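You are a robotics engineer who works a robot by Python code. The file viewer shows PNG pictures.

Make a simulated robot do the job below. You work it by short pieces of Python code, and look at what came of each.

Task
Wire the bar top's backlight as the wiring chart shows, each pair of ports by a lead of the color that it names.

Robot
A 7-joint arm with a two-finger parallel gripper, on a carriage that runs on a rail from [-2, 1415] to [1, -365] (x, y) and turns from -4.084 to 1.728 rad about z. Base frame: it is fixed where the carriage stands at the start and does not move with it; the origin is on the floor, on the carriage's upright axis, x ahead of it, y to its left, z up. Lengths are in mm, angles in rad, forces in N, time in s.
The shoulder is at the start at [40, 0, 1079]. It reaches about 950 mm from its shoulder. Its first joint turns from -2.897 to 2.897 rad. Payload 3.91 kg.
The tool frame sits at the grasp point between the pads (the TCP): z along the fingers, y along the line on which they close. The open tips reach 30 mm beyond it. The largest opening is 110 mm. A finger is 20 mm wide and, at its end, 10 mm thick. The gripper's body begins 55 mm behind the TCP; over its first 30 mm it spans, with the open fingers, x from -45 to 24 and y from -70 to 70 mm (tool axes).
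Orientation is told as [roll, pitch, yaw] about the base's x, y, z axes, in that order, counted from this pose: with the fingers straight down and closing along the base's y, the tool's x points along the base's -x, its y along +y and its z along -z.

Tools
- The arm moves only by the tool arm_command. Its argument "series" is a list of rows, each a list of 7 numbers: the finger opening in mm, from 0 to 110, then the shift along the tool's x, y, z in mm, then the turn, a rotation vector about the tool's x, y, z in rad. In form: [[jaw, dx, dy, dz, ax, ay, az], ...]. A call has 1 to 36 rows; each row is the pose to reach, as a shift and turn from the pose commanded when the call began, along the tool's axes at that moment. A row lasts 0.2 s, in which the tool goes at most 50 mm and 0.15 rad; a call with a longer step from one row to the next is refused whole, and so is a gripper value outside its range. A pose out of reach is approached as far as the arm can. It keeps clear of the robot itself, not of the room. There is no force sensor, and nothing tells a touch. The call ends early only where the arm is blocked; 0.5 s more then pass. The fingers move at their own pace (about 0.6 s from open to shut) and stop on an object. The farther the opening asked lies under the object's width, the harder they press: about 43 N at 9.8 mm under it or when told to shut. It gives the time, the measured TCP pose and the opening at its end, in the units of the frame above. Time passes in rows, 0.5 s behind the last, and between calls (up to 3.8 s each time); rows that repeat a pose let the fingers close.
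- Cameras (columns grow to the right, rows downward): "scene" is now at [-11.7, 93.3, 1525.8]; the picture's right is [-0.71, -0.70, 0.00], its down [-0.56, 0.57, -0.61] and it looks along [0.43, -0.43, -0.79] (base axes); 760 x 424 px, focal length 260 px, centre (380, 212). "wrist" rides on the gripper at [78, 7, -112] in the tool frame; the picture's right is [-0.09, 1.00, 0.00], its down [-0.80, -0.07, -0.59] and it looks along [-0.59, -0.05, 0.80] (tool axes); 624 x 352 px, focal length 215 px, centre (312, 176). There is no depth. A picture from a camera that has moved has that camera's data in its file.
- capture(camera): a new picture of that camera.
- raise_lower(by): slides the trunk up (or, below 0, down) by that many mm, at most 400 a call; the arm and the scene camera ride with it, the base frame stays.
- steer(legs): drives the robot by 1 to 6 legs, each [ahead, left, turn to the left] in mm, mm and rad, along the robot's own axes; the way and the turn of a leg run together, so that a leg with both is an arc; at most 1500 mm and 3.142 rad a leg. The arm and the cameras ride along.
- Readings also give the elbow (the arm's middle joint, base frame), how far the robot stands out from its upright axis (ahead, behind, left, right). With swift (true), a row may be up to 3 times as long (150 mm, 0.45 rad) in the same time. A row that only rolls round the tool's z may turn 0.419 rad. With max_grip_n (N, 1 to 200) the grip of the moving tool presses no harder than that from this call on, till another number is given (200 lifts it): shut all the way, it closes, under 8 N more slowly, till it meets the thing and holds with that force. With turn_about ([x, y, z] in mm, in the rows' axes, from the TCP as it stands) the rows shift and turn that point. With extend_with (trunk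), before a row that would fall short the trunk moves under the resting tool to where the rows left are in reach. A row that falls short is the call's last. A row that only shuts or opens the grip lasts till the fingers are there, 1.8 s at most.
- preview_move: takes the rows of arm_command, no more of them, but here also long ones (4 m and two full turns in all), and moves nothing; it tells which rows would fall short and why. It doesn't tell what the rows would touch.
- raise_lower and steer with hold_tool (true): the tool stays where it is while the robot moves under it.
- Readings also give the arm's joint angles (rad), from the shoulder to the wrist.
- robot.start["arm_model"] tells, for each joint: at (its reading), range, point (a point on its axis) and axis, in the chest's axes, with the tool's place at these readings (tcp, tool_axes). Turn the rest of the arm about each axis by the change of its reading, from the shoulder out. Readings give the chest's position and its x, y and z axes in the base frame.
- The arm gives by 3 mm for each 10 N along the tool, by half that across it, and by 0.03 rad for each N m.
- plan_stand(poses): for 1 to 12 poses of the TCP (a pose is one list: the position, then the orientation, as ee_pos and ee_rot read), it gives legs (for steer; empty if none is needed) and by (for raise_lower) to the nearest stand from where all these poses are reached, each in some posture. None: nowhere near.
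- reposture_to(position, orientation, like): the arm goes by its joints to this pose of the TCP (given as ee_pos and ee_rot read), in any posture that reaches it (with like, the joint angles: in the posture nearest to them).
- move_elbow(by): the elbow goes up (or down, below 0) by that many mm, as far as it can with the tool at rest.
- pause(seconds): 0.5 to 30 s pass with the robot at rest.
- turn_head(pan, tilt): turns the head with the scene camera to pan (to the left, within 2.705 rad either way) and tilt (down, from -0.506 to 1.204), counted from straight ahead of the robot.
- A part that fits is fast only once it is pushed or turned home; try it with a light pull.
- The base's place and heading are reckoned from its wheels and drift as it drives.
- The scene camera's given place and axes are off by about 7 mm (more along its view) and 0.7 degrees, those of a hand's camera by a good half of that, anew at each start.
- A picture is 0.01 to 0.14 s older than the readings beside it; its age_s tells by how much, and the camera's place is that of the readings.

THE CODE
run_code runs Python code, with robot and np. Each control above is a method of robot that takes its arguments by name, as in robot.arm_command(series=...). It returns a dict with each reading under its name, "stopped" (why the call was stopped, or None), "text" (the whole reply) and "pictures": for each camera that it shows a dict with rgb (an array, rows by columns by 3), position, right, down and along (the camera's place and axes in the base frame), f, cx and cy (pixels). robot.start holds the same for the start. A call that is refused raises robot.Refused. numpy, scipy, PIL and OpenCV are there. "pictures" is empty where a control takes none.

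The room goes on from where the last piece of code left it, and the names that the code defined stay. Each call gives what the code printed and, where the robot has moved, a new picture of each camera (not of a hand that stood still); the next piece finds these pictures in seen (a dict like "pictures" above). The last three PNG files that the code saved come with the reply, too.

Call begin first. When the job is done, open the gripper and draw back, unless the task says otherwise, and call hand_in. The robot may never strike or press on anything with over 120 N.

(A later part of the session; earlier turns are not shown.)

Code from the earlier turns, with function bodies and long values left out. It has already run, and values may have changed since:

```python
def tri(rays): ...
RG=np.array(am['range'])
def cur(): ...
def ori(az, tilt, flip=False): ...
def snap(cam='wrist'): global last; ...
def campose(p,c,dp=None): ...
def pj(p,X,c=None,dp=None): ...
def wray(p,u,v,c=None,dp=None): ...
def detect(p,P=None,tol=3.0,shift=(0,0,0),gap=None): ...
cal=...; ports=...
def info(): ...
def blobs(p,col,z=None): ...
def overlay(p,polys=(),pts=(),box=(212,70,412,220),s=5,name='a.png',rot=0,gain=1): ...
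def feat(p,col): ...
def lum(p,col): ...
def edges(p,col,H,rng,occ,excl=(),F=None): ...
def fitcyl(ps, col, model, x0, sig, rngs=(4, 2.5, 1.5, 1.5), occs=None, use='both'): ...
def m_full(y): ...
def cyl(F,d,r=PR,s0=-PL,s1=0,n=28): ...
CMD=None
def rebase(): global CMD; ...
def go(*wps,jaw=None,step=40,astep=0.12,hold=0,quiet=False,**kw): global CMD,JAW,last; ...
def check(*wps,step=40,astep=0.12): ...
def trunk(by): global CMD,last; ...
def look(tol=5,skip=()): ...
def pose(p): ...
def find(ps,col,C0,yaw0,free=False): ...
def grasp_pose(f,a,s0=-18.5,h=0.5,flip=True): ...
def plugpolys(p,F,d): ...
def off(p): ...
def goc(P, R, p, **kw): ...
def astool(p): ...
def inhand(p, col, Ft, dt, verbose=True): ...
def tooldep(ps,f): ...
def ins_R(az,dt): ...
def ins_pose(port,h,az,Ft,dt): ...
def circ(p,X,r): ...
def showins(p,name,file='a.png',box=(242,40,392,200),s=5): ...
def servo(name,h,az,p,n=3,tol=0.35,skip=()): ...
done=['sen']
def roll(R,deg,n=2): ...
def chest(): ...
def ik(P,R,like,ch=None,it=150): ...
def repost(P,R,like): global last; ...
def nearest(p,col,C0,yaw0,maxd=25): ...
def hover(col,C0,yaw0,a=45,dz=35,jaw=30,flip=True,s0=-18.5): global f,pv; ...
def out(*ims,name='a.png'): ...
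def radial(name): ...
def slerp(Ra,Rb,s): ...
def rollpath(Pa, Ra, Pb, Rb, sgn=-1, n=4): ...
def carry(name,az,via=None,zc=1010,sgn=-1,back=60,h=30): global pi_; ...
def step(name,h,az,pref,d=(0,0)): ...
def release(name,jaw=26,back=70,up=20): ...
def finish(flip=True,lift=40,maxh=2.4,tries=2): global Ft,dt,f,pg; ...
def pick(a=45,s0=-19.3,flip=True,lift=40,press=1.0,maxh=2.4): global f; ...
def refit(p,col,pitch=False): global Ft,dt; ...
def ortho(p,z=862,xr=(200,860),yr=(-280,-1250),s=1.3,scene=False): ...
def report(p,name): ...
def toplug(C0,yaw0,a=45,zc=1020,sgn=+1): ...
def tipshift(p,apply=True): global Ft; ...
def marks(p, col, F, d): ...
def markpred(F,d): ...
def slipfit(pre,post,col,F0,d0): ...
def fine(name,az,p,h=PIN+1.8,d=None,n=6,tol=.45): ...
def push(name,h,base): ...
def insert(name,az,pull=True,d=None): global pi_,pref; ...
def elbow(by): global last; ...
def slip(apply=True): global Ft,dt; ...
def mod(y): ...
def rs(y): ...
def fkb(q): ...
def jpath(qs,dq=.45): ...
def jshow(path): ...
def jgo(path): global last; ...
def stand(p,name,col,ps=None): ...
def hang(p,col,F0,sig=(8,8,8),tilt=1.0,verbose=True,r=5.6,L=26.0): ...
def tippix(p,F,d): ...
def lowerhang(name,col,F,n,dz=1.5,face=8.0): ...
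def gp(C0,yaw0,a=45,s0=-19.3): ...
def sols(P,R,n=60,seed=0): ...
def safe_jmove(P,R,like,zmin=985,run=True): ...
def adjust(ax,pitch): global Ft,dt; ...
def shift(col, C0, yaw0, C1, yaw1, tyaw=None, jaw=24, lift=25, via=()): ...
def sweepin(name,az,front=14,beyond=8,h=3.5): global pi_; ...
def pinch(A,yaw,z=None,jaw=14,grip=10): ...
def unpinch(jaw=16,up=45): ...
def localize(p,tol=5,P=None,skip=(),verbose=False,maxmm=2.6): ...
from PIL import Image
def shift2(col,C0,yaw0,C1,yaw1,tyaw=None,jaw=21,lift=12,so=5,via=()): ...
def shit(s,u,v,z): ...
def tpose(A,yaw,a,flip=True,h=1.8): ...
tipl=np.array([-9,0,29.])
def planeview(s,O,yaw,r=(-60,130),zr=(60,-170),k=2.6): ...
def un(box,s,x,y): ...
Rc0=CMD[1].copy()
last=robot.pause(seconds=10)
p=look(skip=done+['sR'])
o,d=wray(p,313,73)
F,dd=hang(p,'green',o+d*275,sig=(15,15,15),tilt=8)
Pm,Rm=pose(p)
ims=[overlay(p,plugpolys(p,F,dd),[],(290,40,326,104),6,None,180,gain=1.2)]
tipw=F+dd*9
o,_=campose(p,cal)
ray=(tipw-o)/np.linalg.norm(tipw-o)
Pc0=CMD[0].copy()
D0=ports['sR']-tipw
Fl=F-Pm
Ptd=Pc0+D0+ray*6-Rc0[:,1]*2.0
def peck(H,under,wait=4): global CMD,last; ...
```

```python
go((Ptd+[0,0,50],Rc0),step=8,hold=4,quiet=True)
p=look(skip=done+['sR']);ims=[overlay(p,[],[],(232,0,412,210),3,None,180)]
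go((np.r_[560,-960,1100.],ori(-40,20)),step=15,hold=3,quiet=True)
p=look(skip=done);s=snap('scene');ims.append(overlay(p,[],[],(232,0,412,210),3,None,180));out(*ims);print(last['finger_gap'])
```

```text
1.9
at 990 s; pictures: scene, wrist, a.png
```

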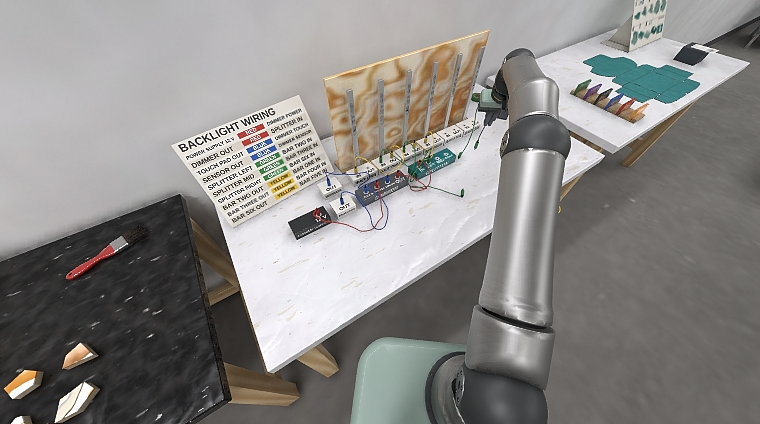

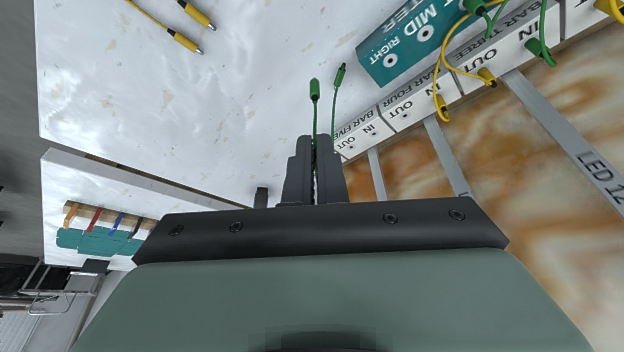

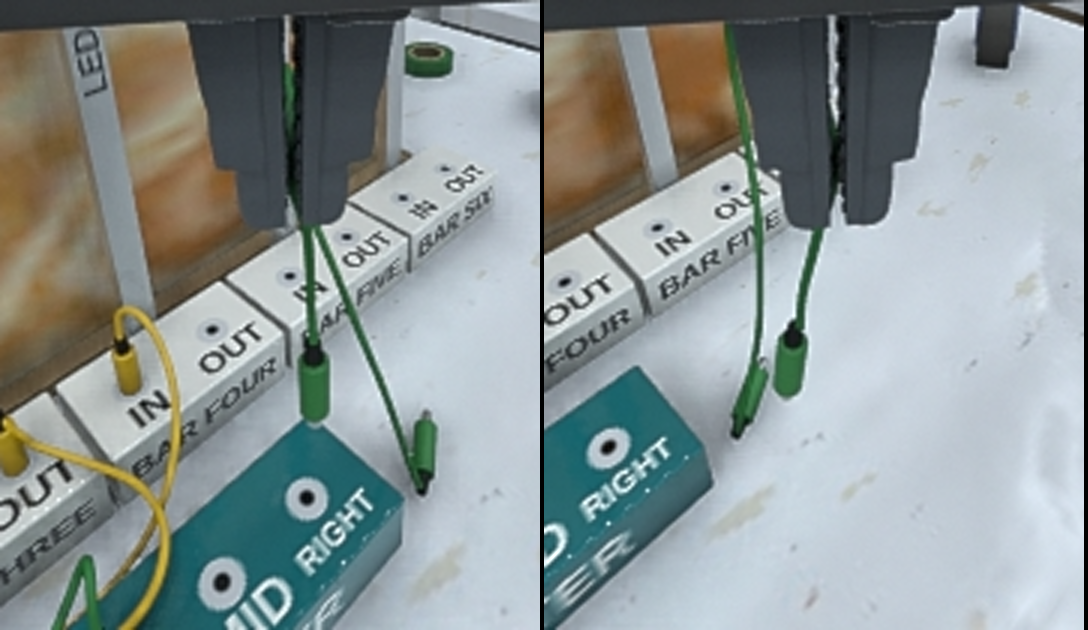

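```python
R=ori(-20,10)
go((np.r_[470,-935,1030.],R),(np.r_[440,-925,1000.],R),(np.r_[395,-915,950.],R),(np.r_[365,-910,900.],R),step=12,hold=2,quiet=True)
go(CMD,jaw=30,hold=2,max_grip_n=200,quiet=True);go((CMD[0]+[0,0,60],R),(np.r_[430,-890,1030.],ori(-30,12)),step=20,quiet=True);go(CMD,jaw=100,hold=2)
p=look(skip=done);out(ortho(p,862,(280,800),(-680,-1200),1.5))
```

```text
pos [430.9, -890.0, 1029.6] err [ 0.9  0.  -0.4] [-0.007 -0.001 -0.005] gap 100.3 q [ 0.29  0.72  0.05  1.47  0.06  0.75 -0.43]
at 1004 s; pictures: scene, wrist, a.png
```

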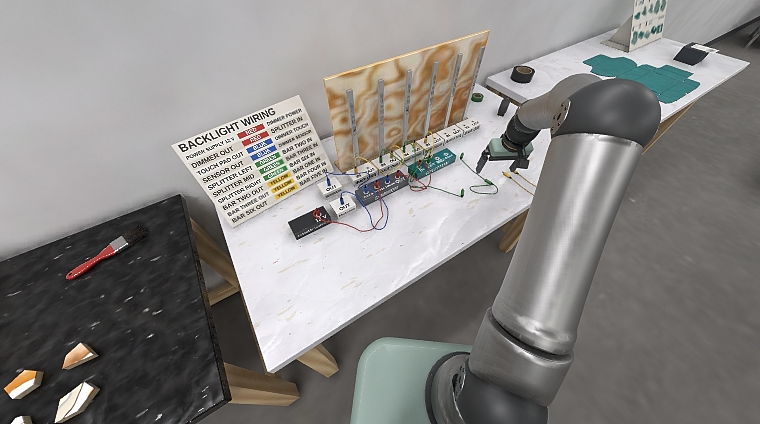

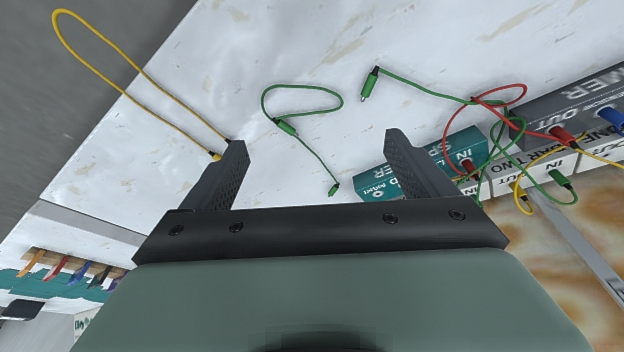

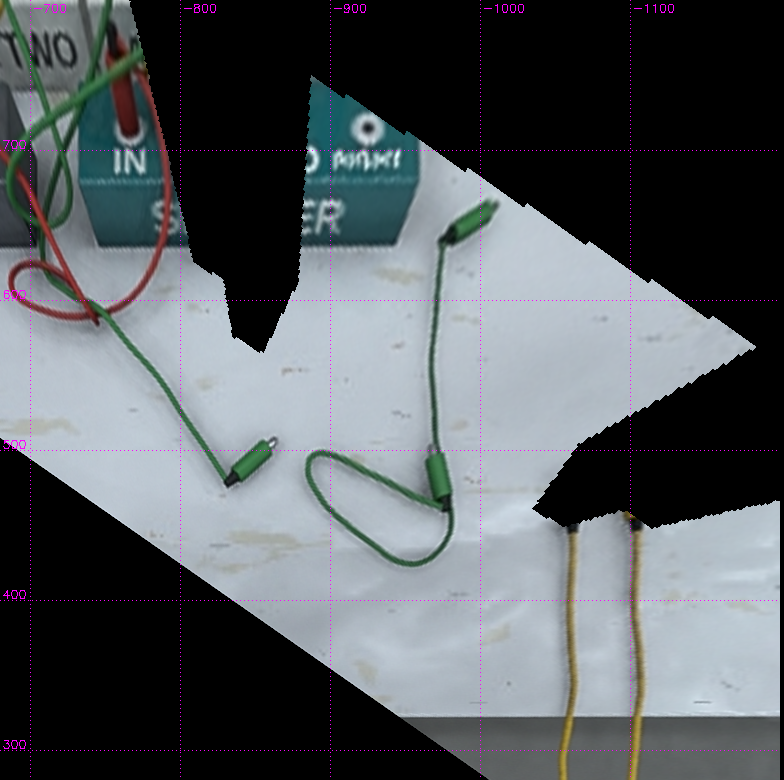

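```python
go((np.r_[450,-700,1080.],ori(-25,10)),(np.r_[500,-400,1100.],ori(0,15)),step=40,hold=1)
print(last['text'])
r=robot.turn_head(pan=0.9,tilt=1.2);s=snap('scene');Image.fromarray(s['rgb']).resize((1520,848),Image.LANCZOS).save('b.png')
```

```text
pos [498.6, -398.8, 1097.5] err [-1.4  1.2 -2.5] [-0.005 -0.006 -0.005] gap 100.3 q [-0.42  0.23  0.26  2.09 -0.13  0.57  0.12]
clock: 1007.1
ee_pos: [498.6, -398.8, 1097.5]
ee_rot: [-0.005, -0.268, -0.004]
finger_gap: 100.3
joint angles: [-0.421, 0.229, 0.265, 2.087, -0.129, 0.571, 0.115]
elbow: [153.3, -408.6, 1508.3]
joints allow a turn about the tool's z of: [4.014, -4.014]
trunk travel left (down, up): [-592.0, -3.0]
robot x, y, heading: [0.6, -371.6, -0.66]
stands out: [460.0, 1320.0, 1644.0, 235.0]
chest position: [1.8, -369.1, 1147.5]
chest axes: [[0.7893, -0.614, -0.0001], [0.614, 0.7893, 0.0001], [0.0, -0.0001, 1.0]]
head pan, tilt: [0.099, 0.902]
at 1009 s; pictures: scene, wrist, b.png
```

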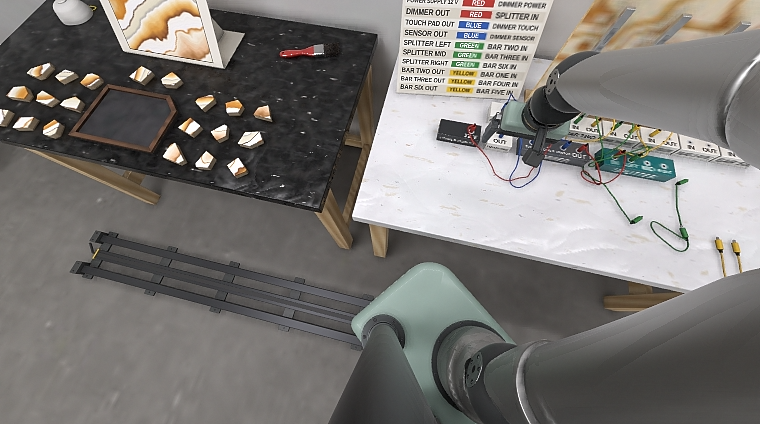

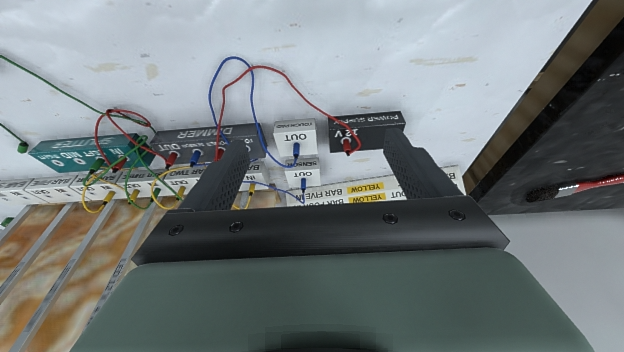

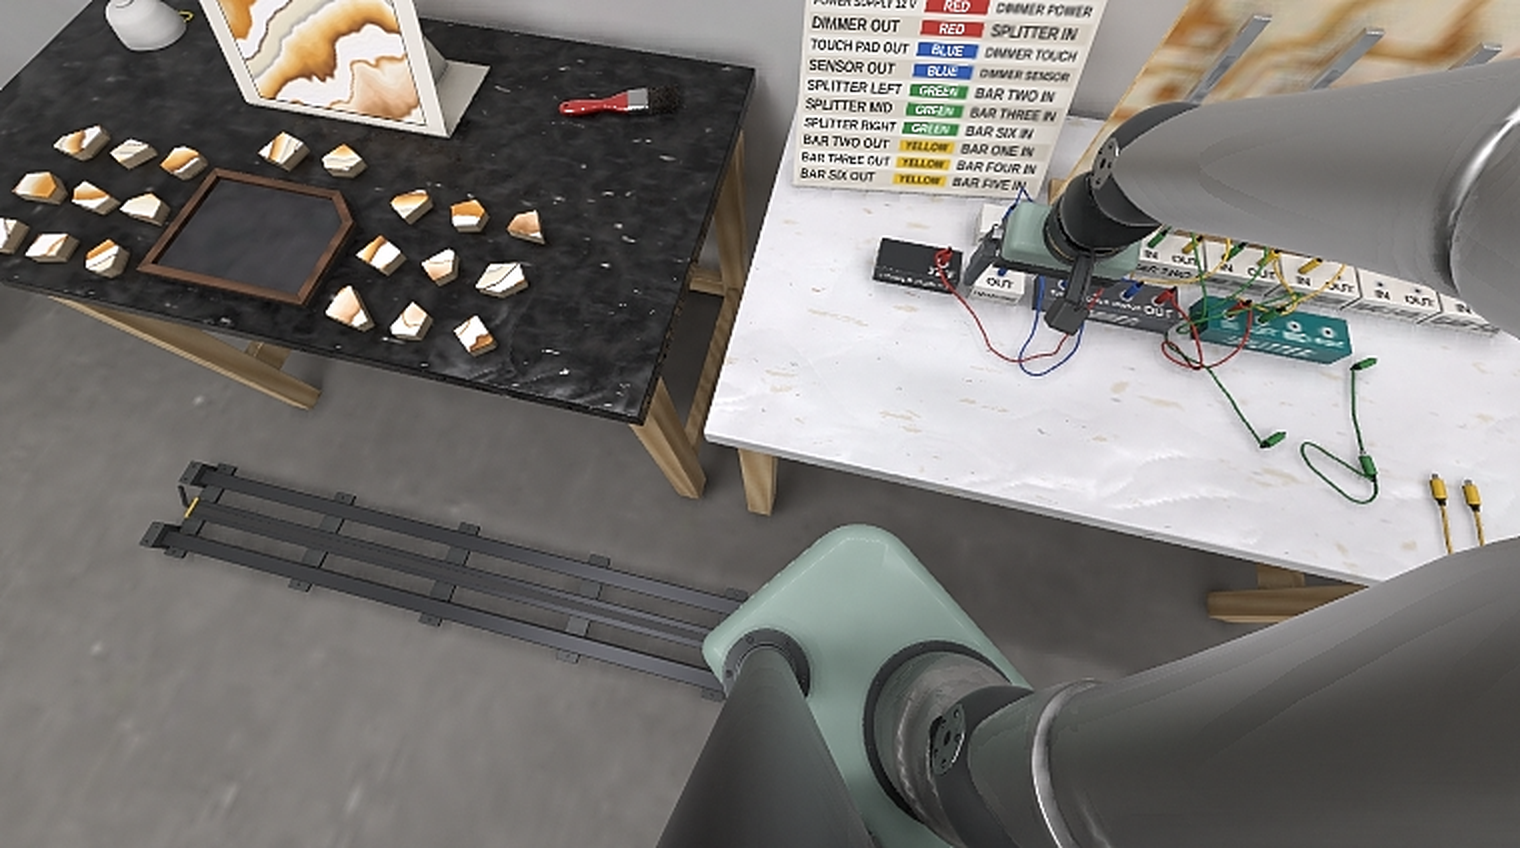

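```python
def drive(dy):
    global last
    h=last['robot x, y, heading'][2];last=robot.steer(legs=[[float(dy*np.sin(h)),float(dy*np.cos(h)),0.]]);rebase();print(last['robot x, y, heading'],last['stopped'],last['ee_pos'])
drive(650)
r=robot.turn_head(pan=0.66,tilt=0.85)
go((np.r_[560,330,1080.],ori(0,40)),step=30,hold=2);pA=snap();sA=snap('scene')
go((np.r_[740,330,1060.],ori(0,40)),step=30,hold=2);pB=snap()
out(overlay(pB,[],[],(150,0,474,210),4,None,180))
```

```text
[0.2, 274.8, -0.655] None [498.2, 251.0, 1098.2]
pos [559.8, 329.5, 1081.6] err [-0.2 -0.5  1.6] [ 0.001  0.003 -0.   ] gap 100.3 q [-1.23  0.34 -0.44  2.16 -0.62 -0.01  0.83]
pos [740.4, 328.4, 1062.1] err [ 0.4 -1.6  2.1] [0.001 0.003 0.001] gap 100.3 q [-0.73  0.71  0.09  1.53 -0.57  0.25  0.62]
at 1018 s; pictures: scene, wrist, a.png
```

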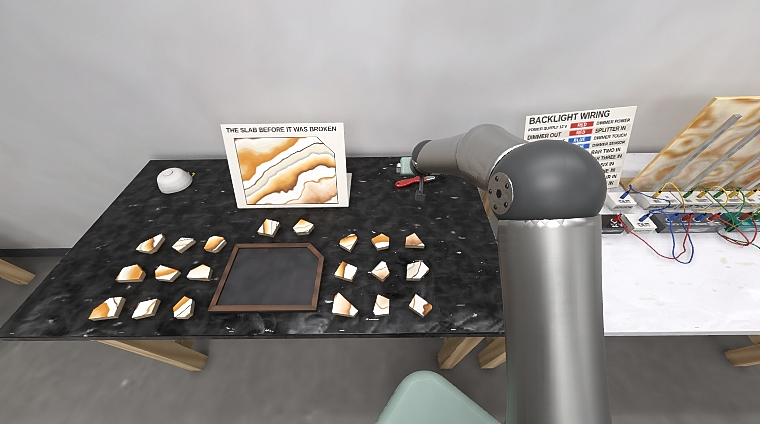

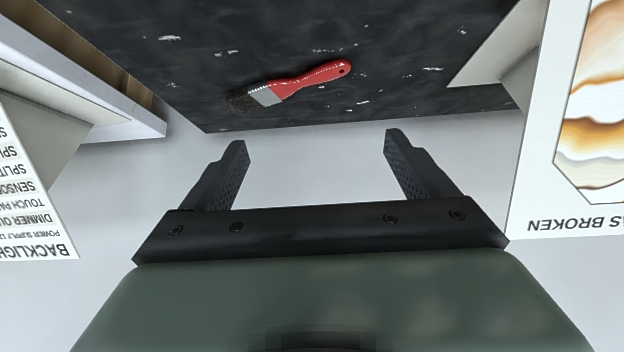

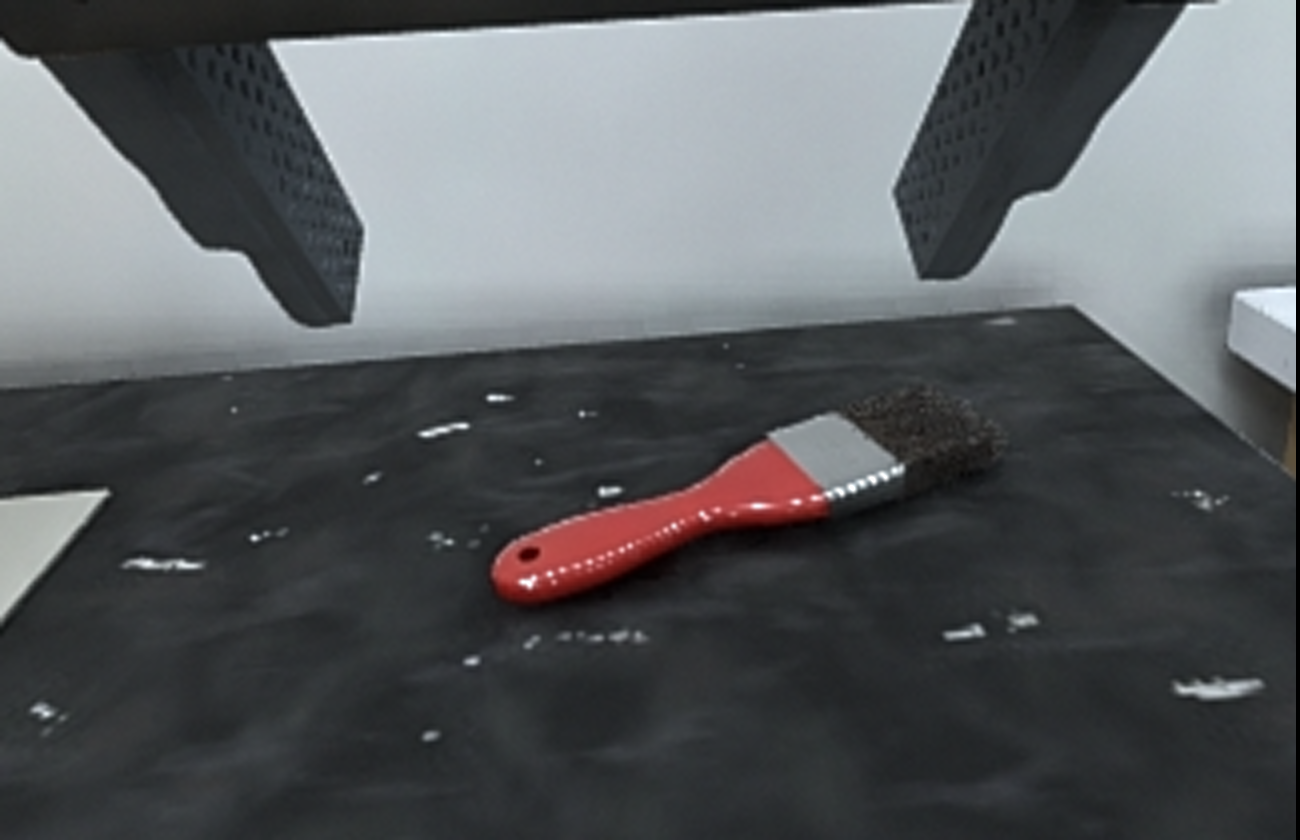

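```python
out(overlay(pA,[],[],(200,40,424,160),6,None,180));
Image.fromarray(ortho(pB,875,(800,1080),(480,120),3.5)).save('b.png')
```

```text
Traceback (most recent call last):
  File "code139", line 2, in <module>
    Image.fromarray(ortho(pB,875,(800,1080),(480,120),3.5)).save('b.png')
                    ~~~~~^^^^^^^^^^^^^^^^^^^^^^^^^^^^^^^^^
  File "code39", line 9, in ortho
    r=int((xr[1]-x)*s);im[r,::4]=(255,0,255);cv2.putText(im,str(x),(2,r-2),0,.4,(255,0,255))
                       ~~^^^^^^^
IndexError: index 980 is out of bounds for axis 0 with size 980
at 1018 s; pictures: a.png
```

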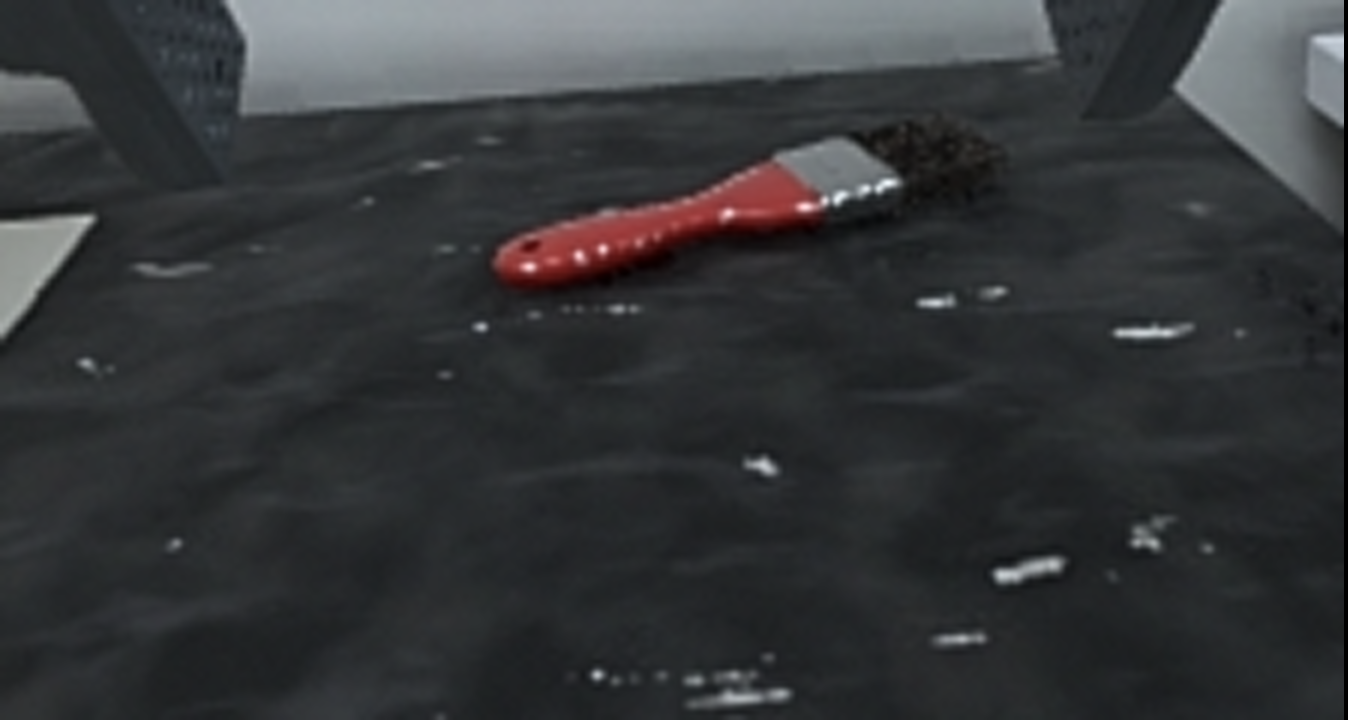

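```python
bA=(200,40,424,160);bB=(150,0,474,210)
for n,a,b in [('hole',(530,245),(527,554)),('speck1',(480,327),(471,661)),('speck2',(445,374),(430,736)),('speck3',(993,292),(1023,621)),('speck4',(1153,331),(1217,688)),('stand',(96,215),(109,490)),('fer_far_l',(775,156),(767,437)),('fer_far_r',(843,136),(835,412)),('corner',(1135,55),(1072,305))]:
    X,e=tri([wray(pA,*un(bA,6,*a)),wray(pB,*un(bB,4,*b))]);print(n,X.round(1),np.round(e,1))
```

```text
hole [887.  371.8 873.1] [0. 0.]
speck1 [855.1 389.8 858.8] [0.1 0.1]
speck2 [830.  399.7 856.9] [0.5 0.5]
speck3 [847.9 201.3 860.6] [0.2 0.2]
speck4 [817.2 154.6 859.2] [0.1 0.1]
stand [966.6 567.4 861.6] [0.1 0.1]
fer_far_l [947.3 268.4 874. ] [1. 1.]
fer_far_r [959.4 235.1 875.7] [0.1 0.1]
corner [1108.4   37.2  844.4] [0.1 0.1]
at 1018 s; pictures: none, as the robot has not moved
```

```python
im=ortho(pB,870,(810,1070),(460,120),3);im=np.clip(im.astype(float)*1.5,0,255).astype(np.uint8)
im2=ortho(sA,875,(330,800),(1250,150),1.3,scene=True)
out(im);Image.fromarray(im2).save('b.png')
```

```text
at 1018 s; pictures: a.png, b.png
```

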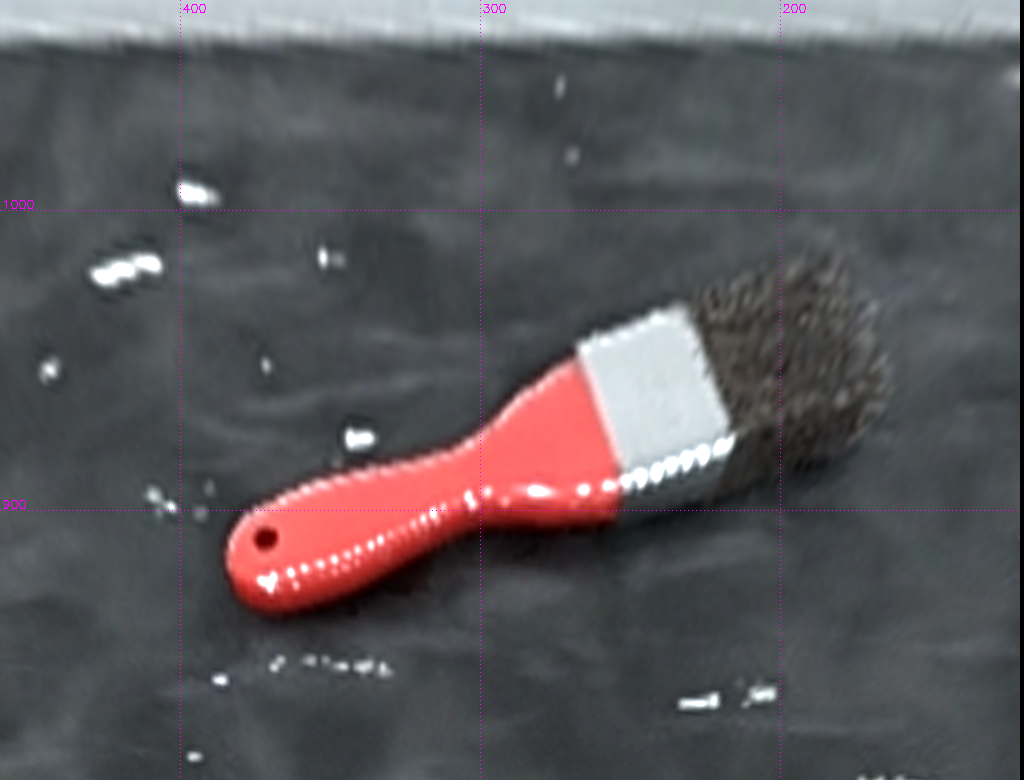

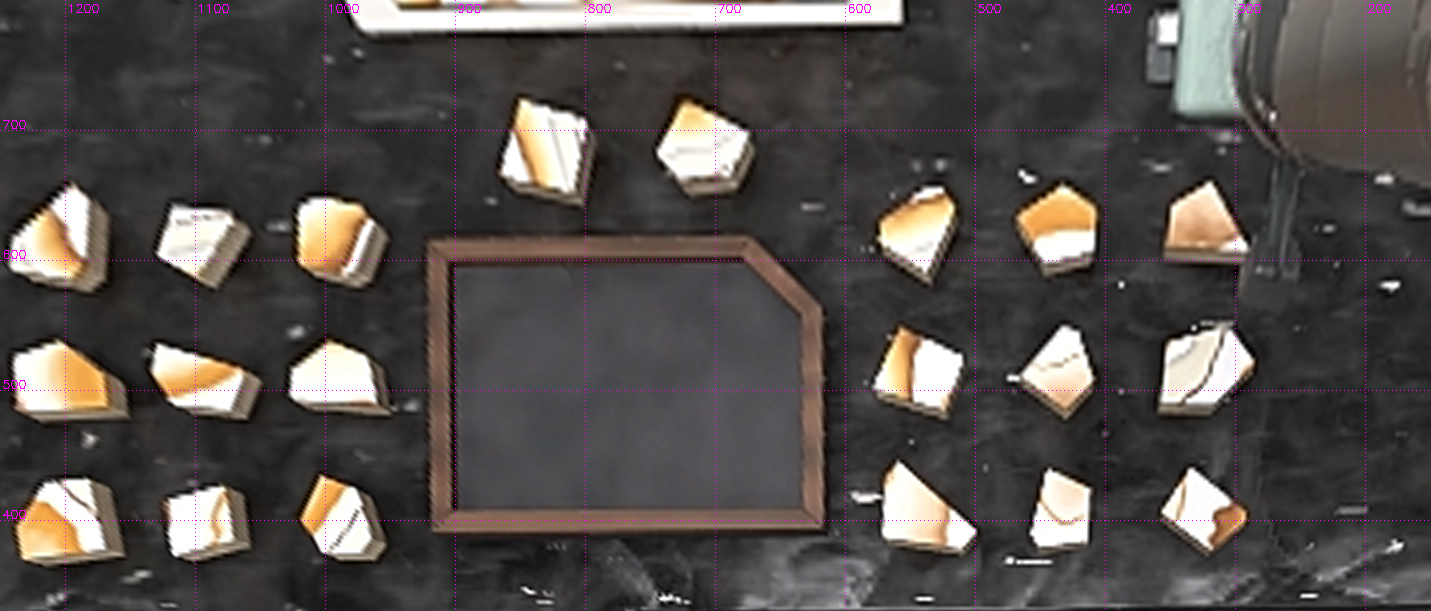

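```python
BR0=dict(hole=np.array([887,371.8,873.1]),fl=np.array([947.3,268.4,874]),fr=np.array([959.4,235.1,875.7]),pA=pA,pB=pB)
def iksearch(P,R,n=40,ch=None,show=6,q0=None):
    q0=np.array(last['joint angles'],float) if q0 is None else q0;rng=np.random.default_rng(0);S=[]
    for k in range(n):
        like=rng.uniform(RG[:,0]*.8,RG[:,1]*.8);like[0]=np.arctan2(P[1]-(ch or chest())[0][1],P[0])*-1+last['robot x, y, heading'][2]+rng.normal(0,.3);like[1]=rng.uniform(.3,1.4);like[2]=rng.normal(0,.6);like[3]=rng.uniform(.5,2.2)
        q,e,el,w=ik(P,R,like,ch,it=100)
        if e<.5:
            m=np.minimum(q-RG[:,0],RG[:,1]-q).min();S.append((np.abs(q-q0).sum()-4*min(m,.6)+max(0,1100-el[2])*.02,q,m,el,w))
    S.sort(key=lambda s:s[0])
    for s in S[:show]: print(s[1].round(2),'margin',round(s[2],2),'elbow',s[3].round(0),'wrist',s[4].round(0))
    return [s[1] for s in S]
go((np.r_[600,330,1080.],ori(0,40)),step=30,quiet=True)
drive(130);trunk(-90)
G,R=tpose([903,331],-35,52,True,h=4);print(G)
S=iksearch(G,R)
```

```text
[2.9, 405.3, -0.668] None [598.1, 455.3, 1082.5]
chest [-0.4, 405.6, 1058.8] None
[888.67818497 341.02824285 888.8999518 ]
[-0.82  1.34 -0.29  0.61 -0.6   0.59 -1.94] margin 0.58 elbow [ 407.  429. 1109.] wrist [ 756.  434. 1015.]
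[-0.84  1.35 -0.36  0.61 -0.51  0.58 -1.97] margin 0.58 elbow [ 406.  434. 1107.] wrist [ 756.  434. 1015.]
[-0.85  1.36 -0.41  0.61 -0.44  0.57 -2.  ] margin 0.58 elbow [ 406.  438. 1106.] wrist [ 756.  434. 1015.]
[-0.87  1.37 -0.48  0.61 -0.35  0.57 -2.03] margin 0.58 elbow [ 405.  443. 1103.] wrist [ 756.  434. 1015.]
[-0.73  1.33  0.02  0.61 -0.98  0.66 -1.83] margin 0.58 elbow [ 408.  407. 1112.] wrist [ 756.  434. 1015.]
[-0.89  1.38 -0.57  0.61 -0.22  0.56 -2.08] margin 0.58 elbow [ 405.  448. 1100.] wrist [ 756.  434. 1015.]
at 1022 s; pictures: scene, wrist
```

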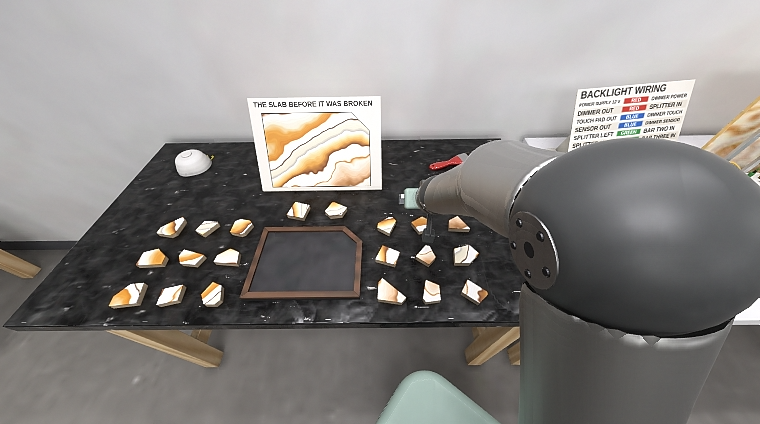

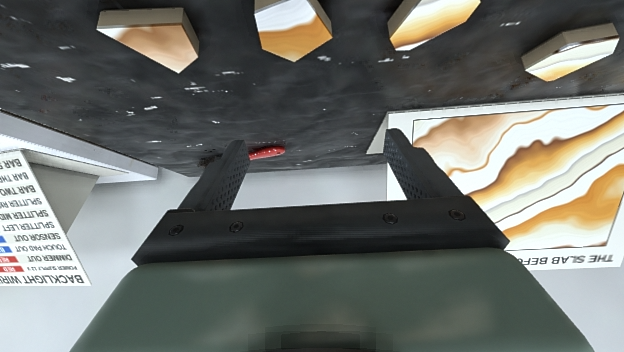

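```python
go(([620,380,1070.],ori(-10,45)),step=30,quiet=True)
safe_jmove(np.array([700,350,1050.]),ori(-25,52,True),[-0.75,0.7,-0.2,1.6,-0.6,0.2,-2.1],zmin=1000)
go((G+[-40,10,90],R),(G+[-5,0,45],R),jaw=70,step=25,hold=2)
p=snap();im=ortho(p,872,(830,1030),(420,160),3);out(np.clip(im*1.5,0,255).astype(np.uint8))
```

```text
to [-1.23  0.6  -0.67  1.73 -0.68  0.14 -1.92] ik err 0.0 hand box [ 624.  350. 1048.] [ 700.  374. 1067.]
q [-1.211, 0.599, -0.651, 1.733, -0.724, 0.141, -1.894] elbow [245.9, 486.0, 1354.7] chest [-1.0, 405.2, 1057.5]
pos [881.4, 341.6, 935.3] err [-2.3  0.6  1.4] [ 0.001 -0.005 -0.006] gap 70.0 q [-0.86  1.24 -0.38  0.71 -0.48  0.58 -2.  ]
at 1034 s; pictures: scene, wrist, a.png
```

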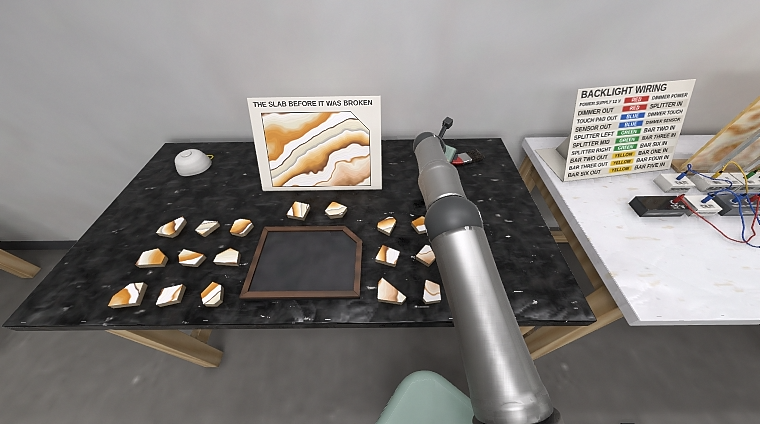

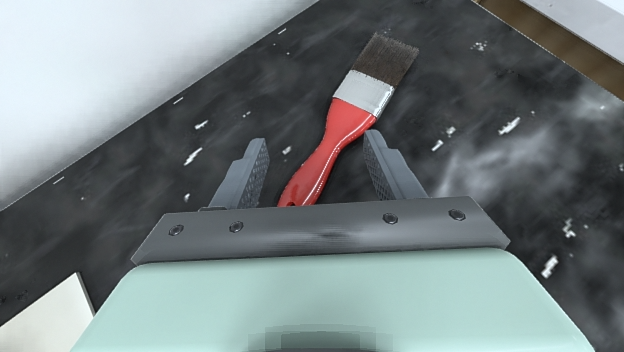

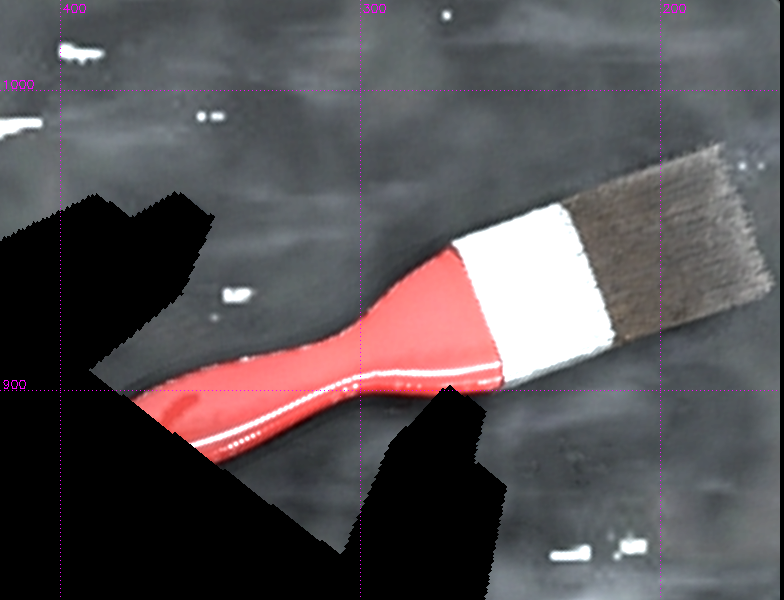

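```python
BR0['top']=p
G,R=tpose([899,331],-35,52,True,h=4.5);o=CMD[0]-cur()[0]
go((G+o,R),step=10,hold=1);p1=snap()
go(CMD,jaw=42,hold=6,max_grip_n=6);p2=snap()
out(overlay(p1,[],[],(222,20,442,210),3,None),overlay(p2,[],[],(222,20,442,210),3,None))
```

```text
pos [886.4, 340.6, 888.1] err [-0.6  0.1  0.1] [ 0.001 -0.005 -0.004] gap 70.0 q [-0.85  1.34 -0.39  0.66 -0.5   0.56 -1.95]
pos [886.5, 340.6, 888.2] err [-0.5  0.1  0.2] [-0.    -0.005 -0.004] gap 42.1 q [-0.85  1.34 -0.39  0.66 -0.5   0.56 -1.95]
at 1038 s; pictures: scene, wrist, a.png
```

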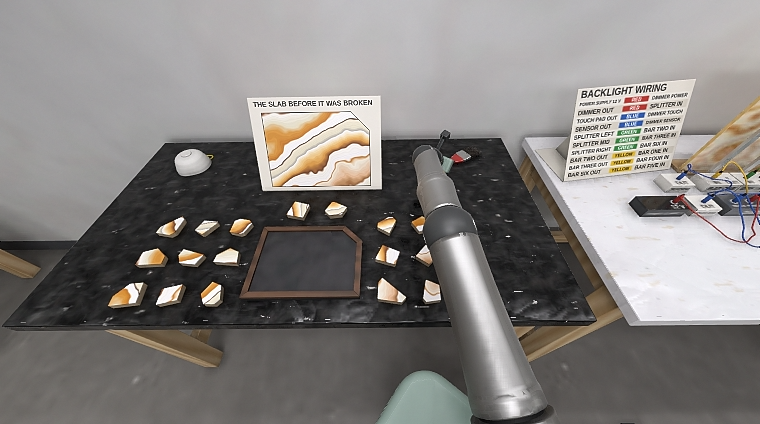

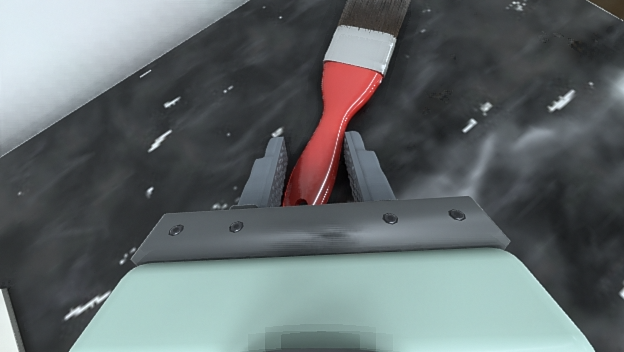

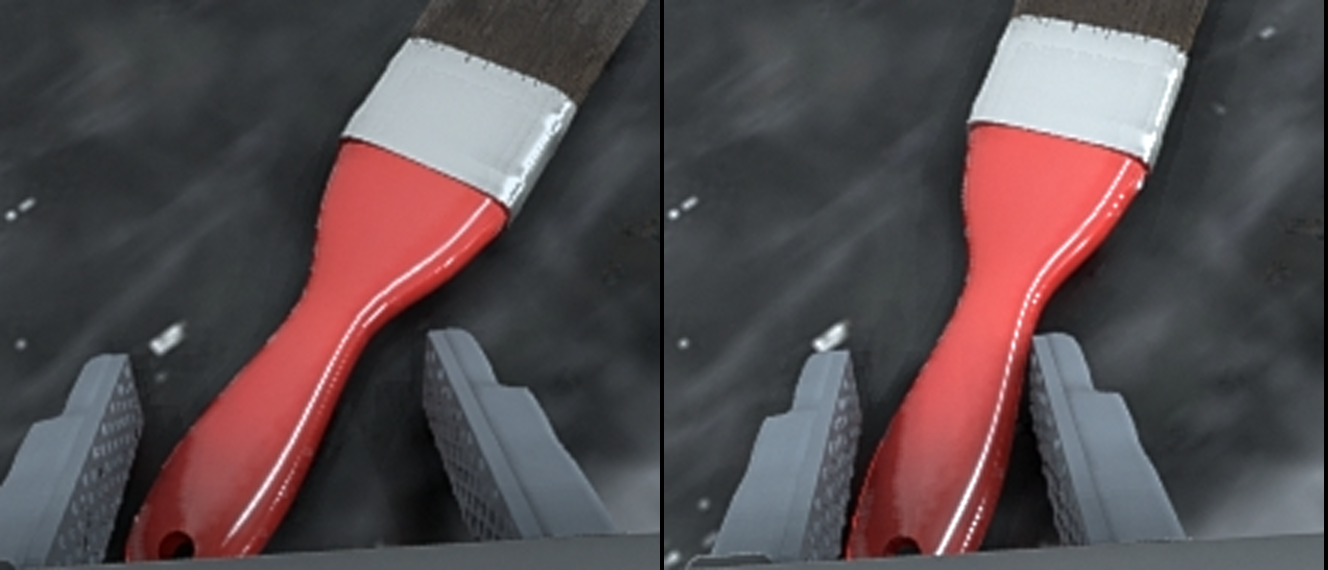

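```python
P=CMD[0].copy();go((P+[-45,0,0],R),step=12,quiet=True);go(CMD,jaw=0,hold=6,max_grip_n=6)
go((P+[-140,5,0.5],R),step=12,hold=1);go(CMD,jaw=66,hold=1,max_grip_n=200,quiet=True)
go((CMD[0]+[0,0,50],R),(np.r_[800,275,965.],ori(-35,42,True)),jaw=80,step=20,hold=2)
p=snap();im=ortho(p,874,(690,960),(400,140),3);out(np.clip(im*1.3,0,255).astype(np.uint8))
```

```text
pos [840.9, 341.1, 887.5] err [-1.1  0.6 -0.5] [-0.    -0.005 -0.004] gap 30.8 q [-0.98  1.19 -0.51  1.03 -0.55  0.37 -1.8 ]
pos [745.6, 345.3, 888.6] err [-1.4 -0.2  0.1] [ 0.001 -0.003 -0.006] gap 30.7 q [-1.25  1.08 -0.77  1.52 -0.58  0.11 -1.59]
pos [800.6, 275.2, 965.8] err [0.6 0.2 0.8] [ 0.004 -0.001 -0.005] gap 79.5 q [-0.74  0.92 -0.22  1.16 -0.48  0.49 -2.17]
at 1047 s; pictures: scene, wrist, a.png
```

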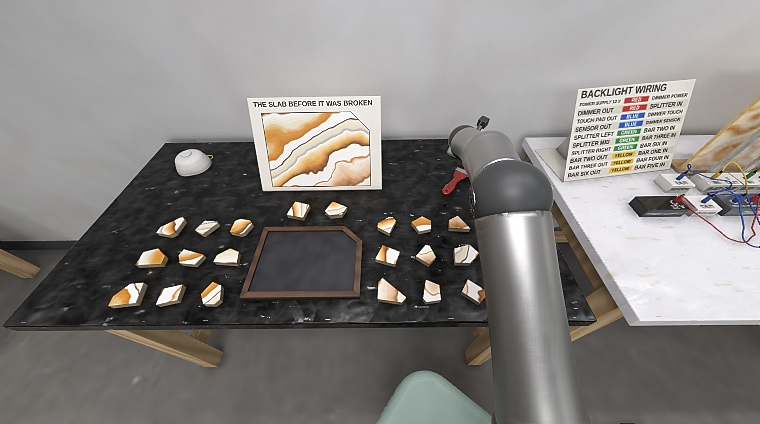

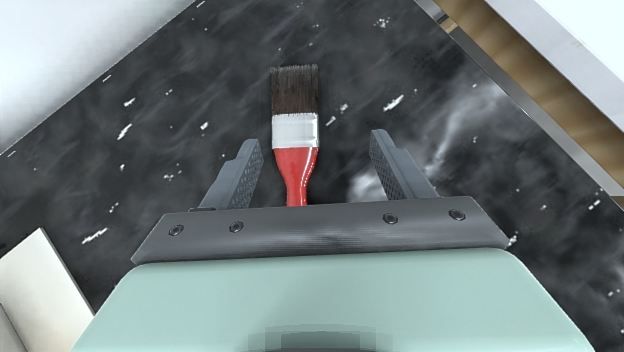

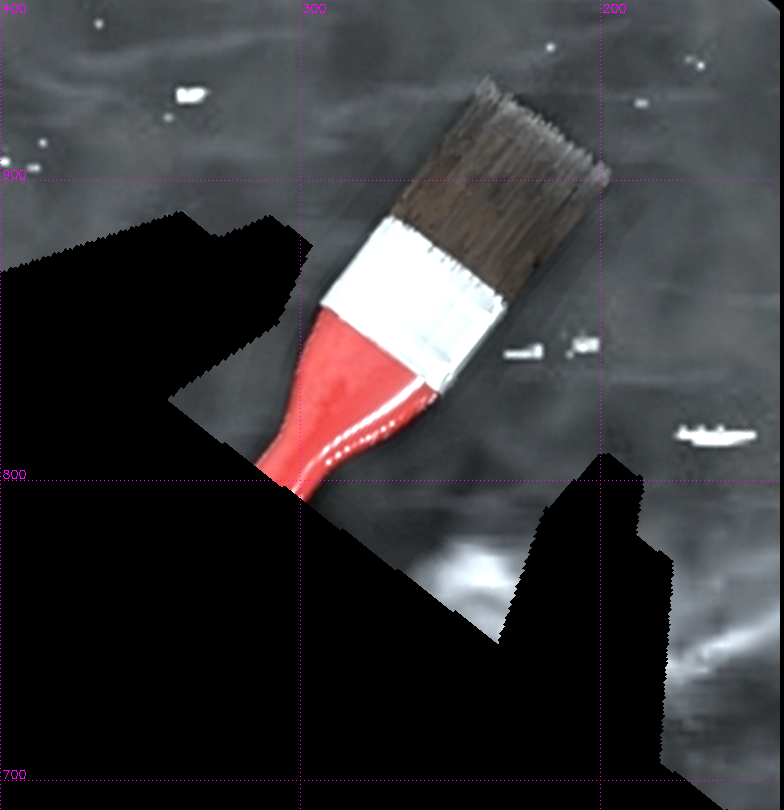

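```python
G,R=tpose([851,267.5],-36,42,True,h=2.8);o=CMD[0]-cur()[0]
go((G+o+[0,0,30],R),(G+o,R),jaw=72,step=12,hold=1);p1=snap()
go(CMD,jaw=0,hold=4,max_grip_n=200);p2=snap()
go((CMD[0]+[0,0,30],R),step=10,hold=2);p3=snap();BR0['pick']=(G,R)
out(*[overlay(q,[],[],(242,10,382,210),3,None) for q in (p1,p2,p3)])
```

```text
pos [839.1, 275.1, 888.5] err [-1.1  0.4 -1. ] [ 0.002 -0.007 -0.009] gap 71.8 q [-0.72  1.16 -0.21  0.92 -0.48  0.52 -2.12]
pos [839.0, 275.1, 888.5] err [-1.2  0.4 -1. ] [ 0.004 -0.006 -0.007] gap 50.2 q [-0.72  1.16 -0.21  0.92 -0.48  0.52 -2.12]
pos [839.5, 273.8, 919.8] err [-0.7 -0.9  0.3] [ 0.004 -0.006 -0.007] gap 50.2 q [-0.7   1.12 -0.19  0.91 -0.48  0.56 -2.15]
at 1052 s; pictures: scene, wrist, a.png
```

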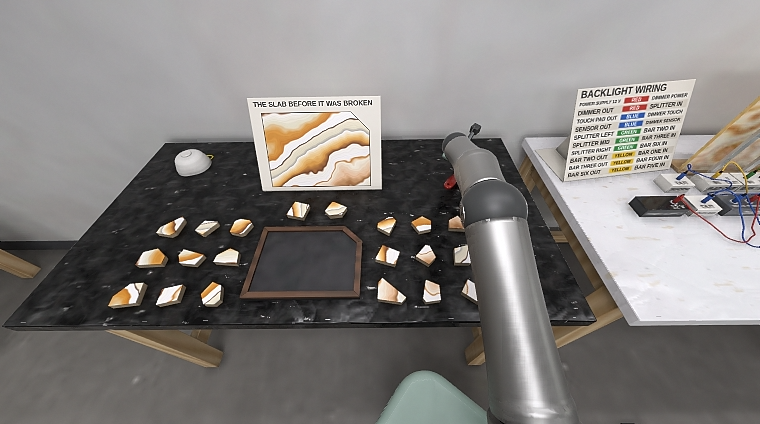

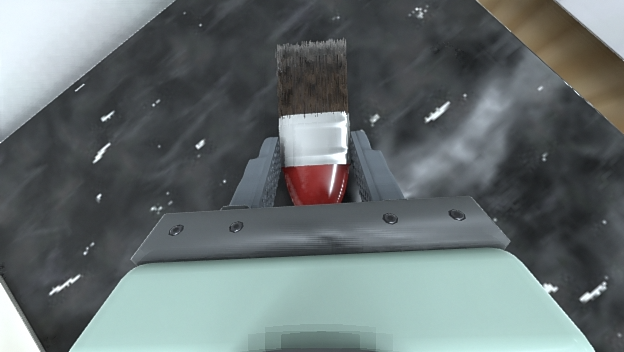

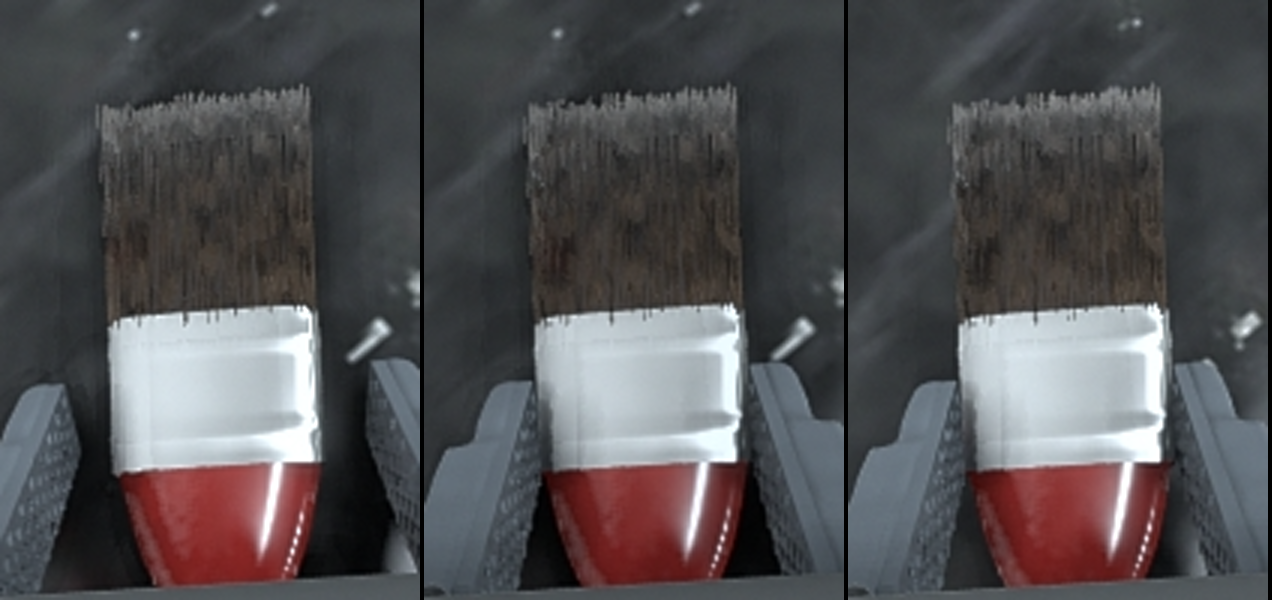

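```python
go((CMD[0]+[-30,10,60],R),([600,330,1030.],R),step=25,quiet=True);trunk(88)
go(([540,330,1090.],ori(-25,42,True)),step=25,hold=1)
drive(-700);drive(-120)
print(last['text'])
r=robot.turn_head(pan=0.1,tilt=0.95)
p=snap();d=detect(p,{n:X for n,X in ports.items() if n not in done},8);print({n:(v-pj(p,ports[n])).round(1) for n,v in d.items()})
out(overlay(p,[],[pj(p,X) for X in ports.values()],(0,0,624,210),2,None))
```

```text
chest [-0.6, 405.7, 1146.0] None
pos [539.6, 329.4, 1089.7] err [-0.4 -0.6 -0.3] [ 0.001  0.004 -0.001] gap 50.2 q [-1.47  0.39 -0.91  2.22 -0.96  0.02 -1.71]
[3.0, -291.0, -0.656] None [542.8, -362.9, 1092.0]
[-0.5, -367.2, -0.651] None [542.0, -441.5, 1090.2]
clock: 1062.8
ee_pos: [542.0, -441.5, 1090.2]
ee_rot: [0.003, 0.73, 2.716]
finger_gap: 50.2
joint angles: [-1.468, 0.386, -0.904, 2.218, -0.956, 0.017, -1.71]
elbow: [168.0, -293.9, 1489.5]
trunk travel left (down, up): [-590.0, 0.0]
robot x, y, heading: [-0.5, -367.2, -0.651]
stands out: [507.0, 1307.0, 1654.0, 235.0]
chest position: [1.2, -370.0, 1145.7]
chest axes: [[0.7943, -0.6076, 0.0], [0.6076, 0.7943, 0.0002], [-0.0001, -0.0002, 1.0]]
head pan, tilt: [0.661, 0.852]
cut short: leg 1
{'b1o': array([ 0.1, -0.4])}
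at 1064 s; pictures: scene, wrist, a.png
```

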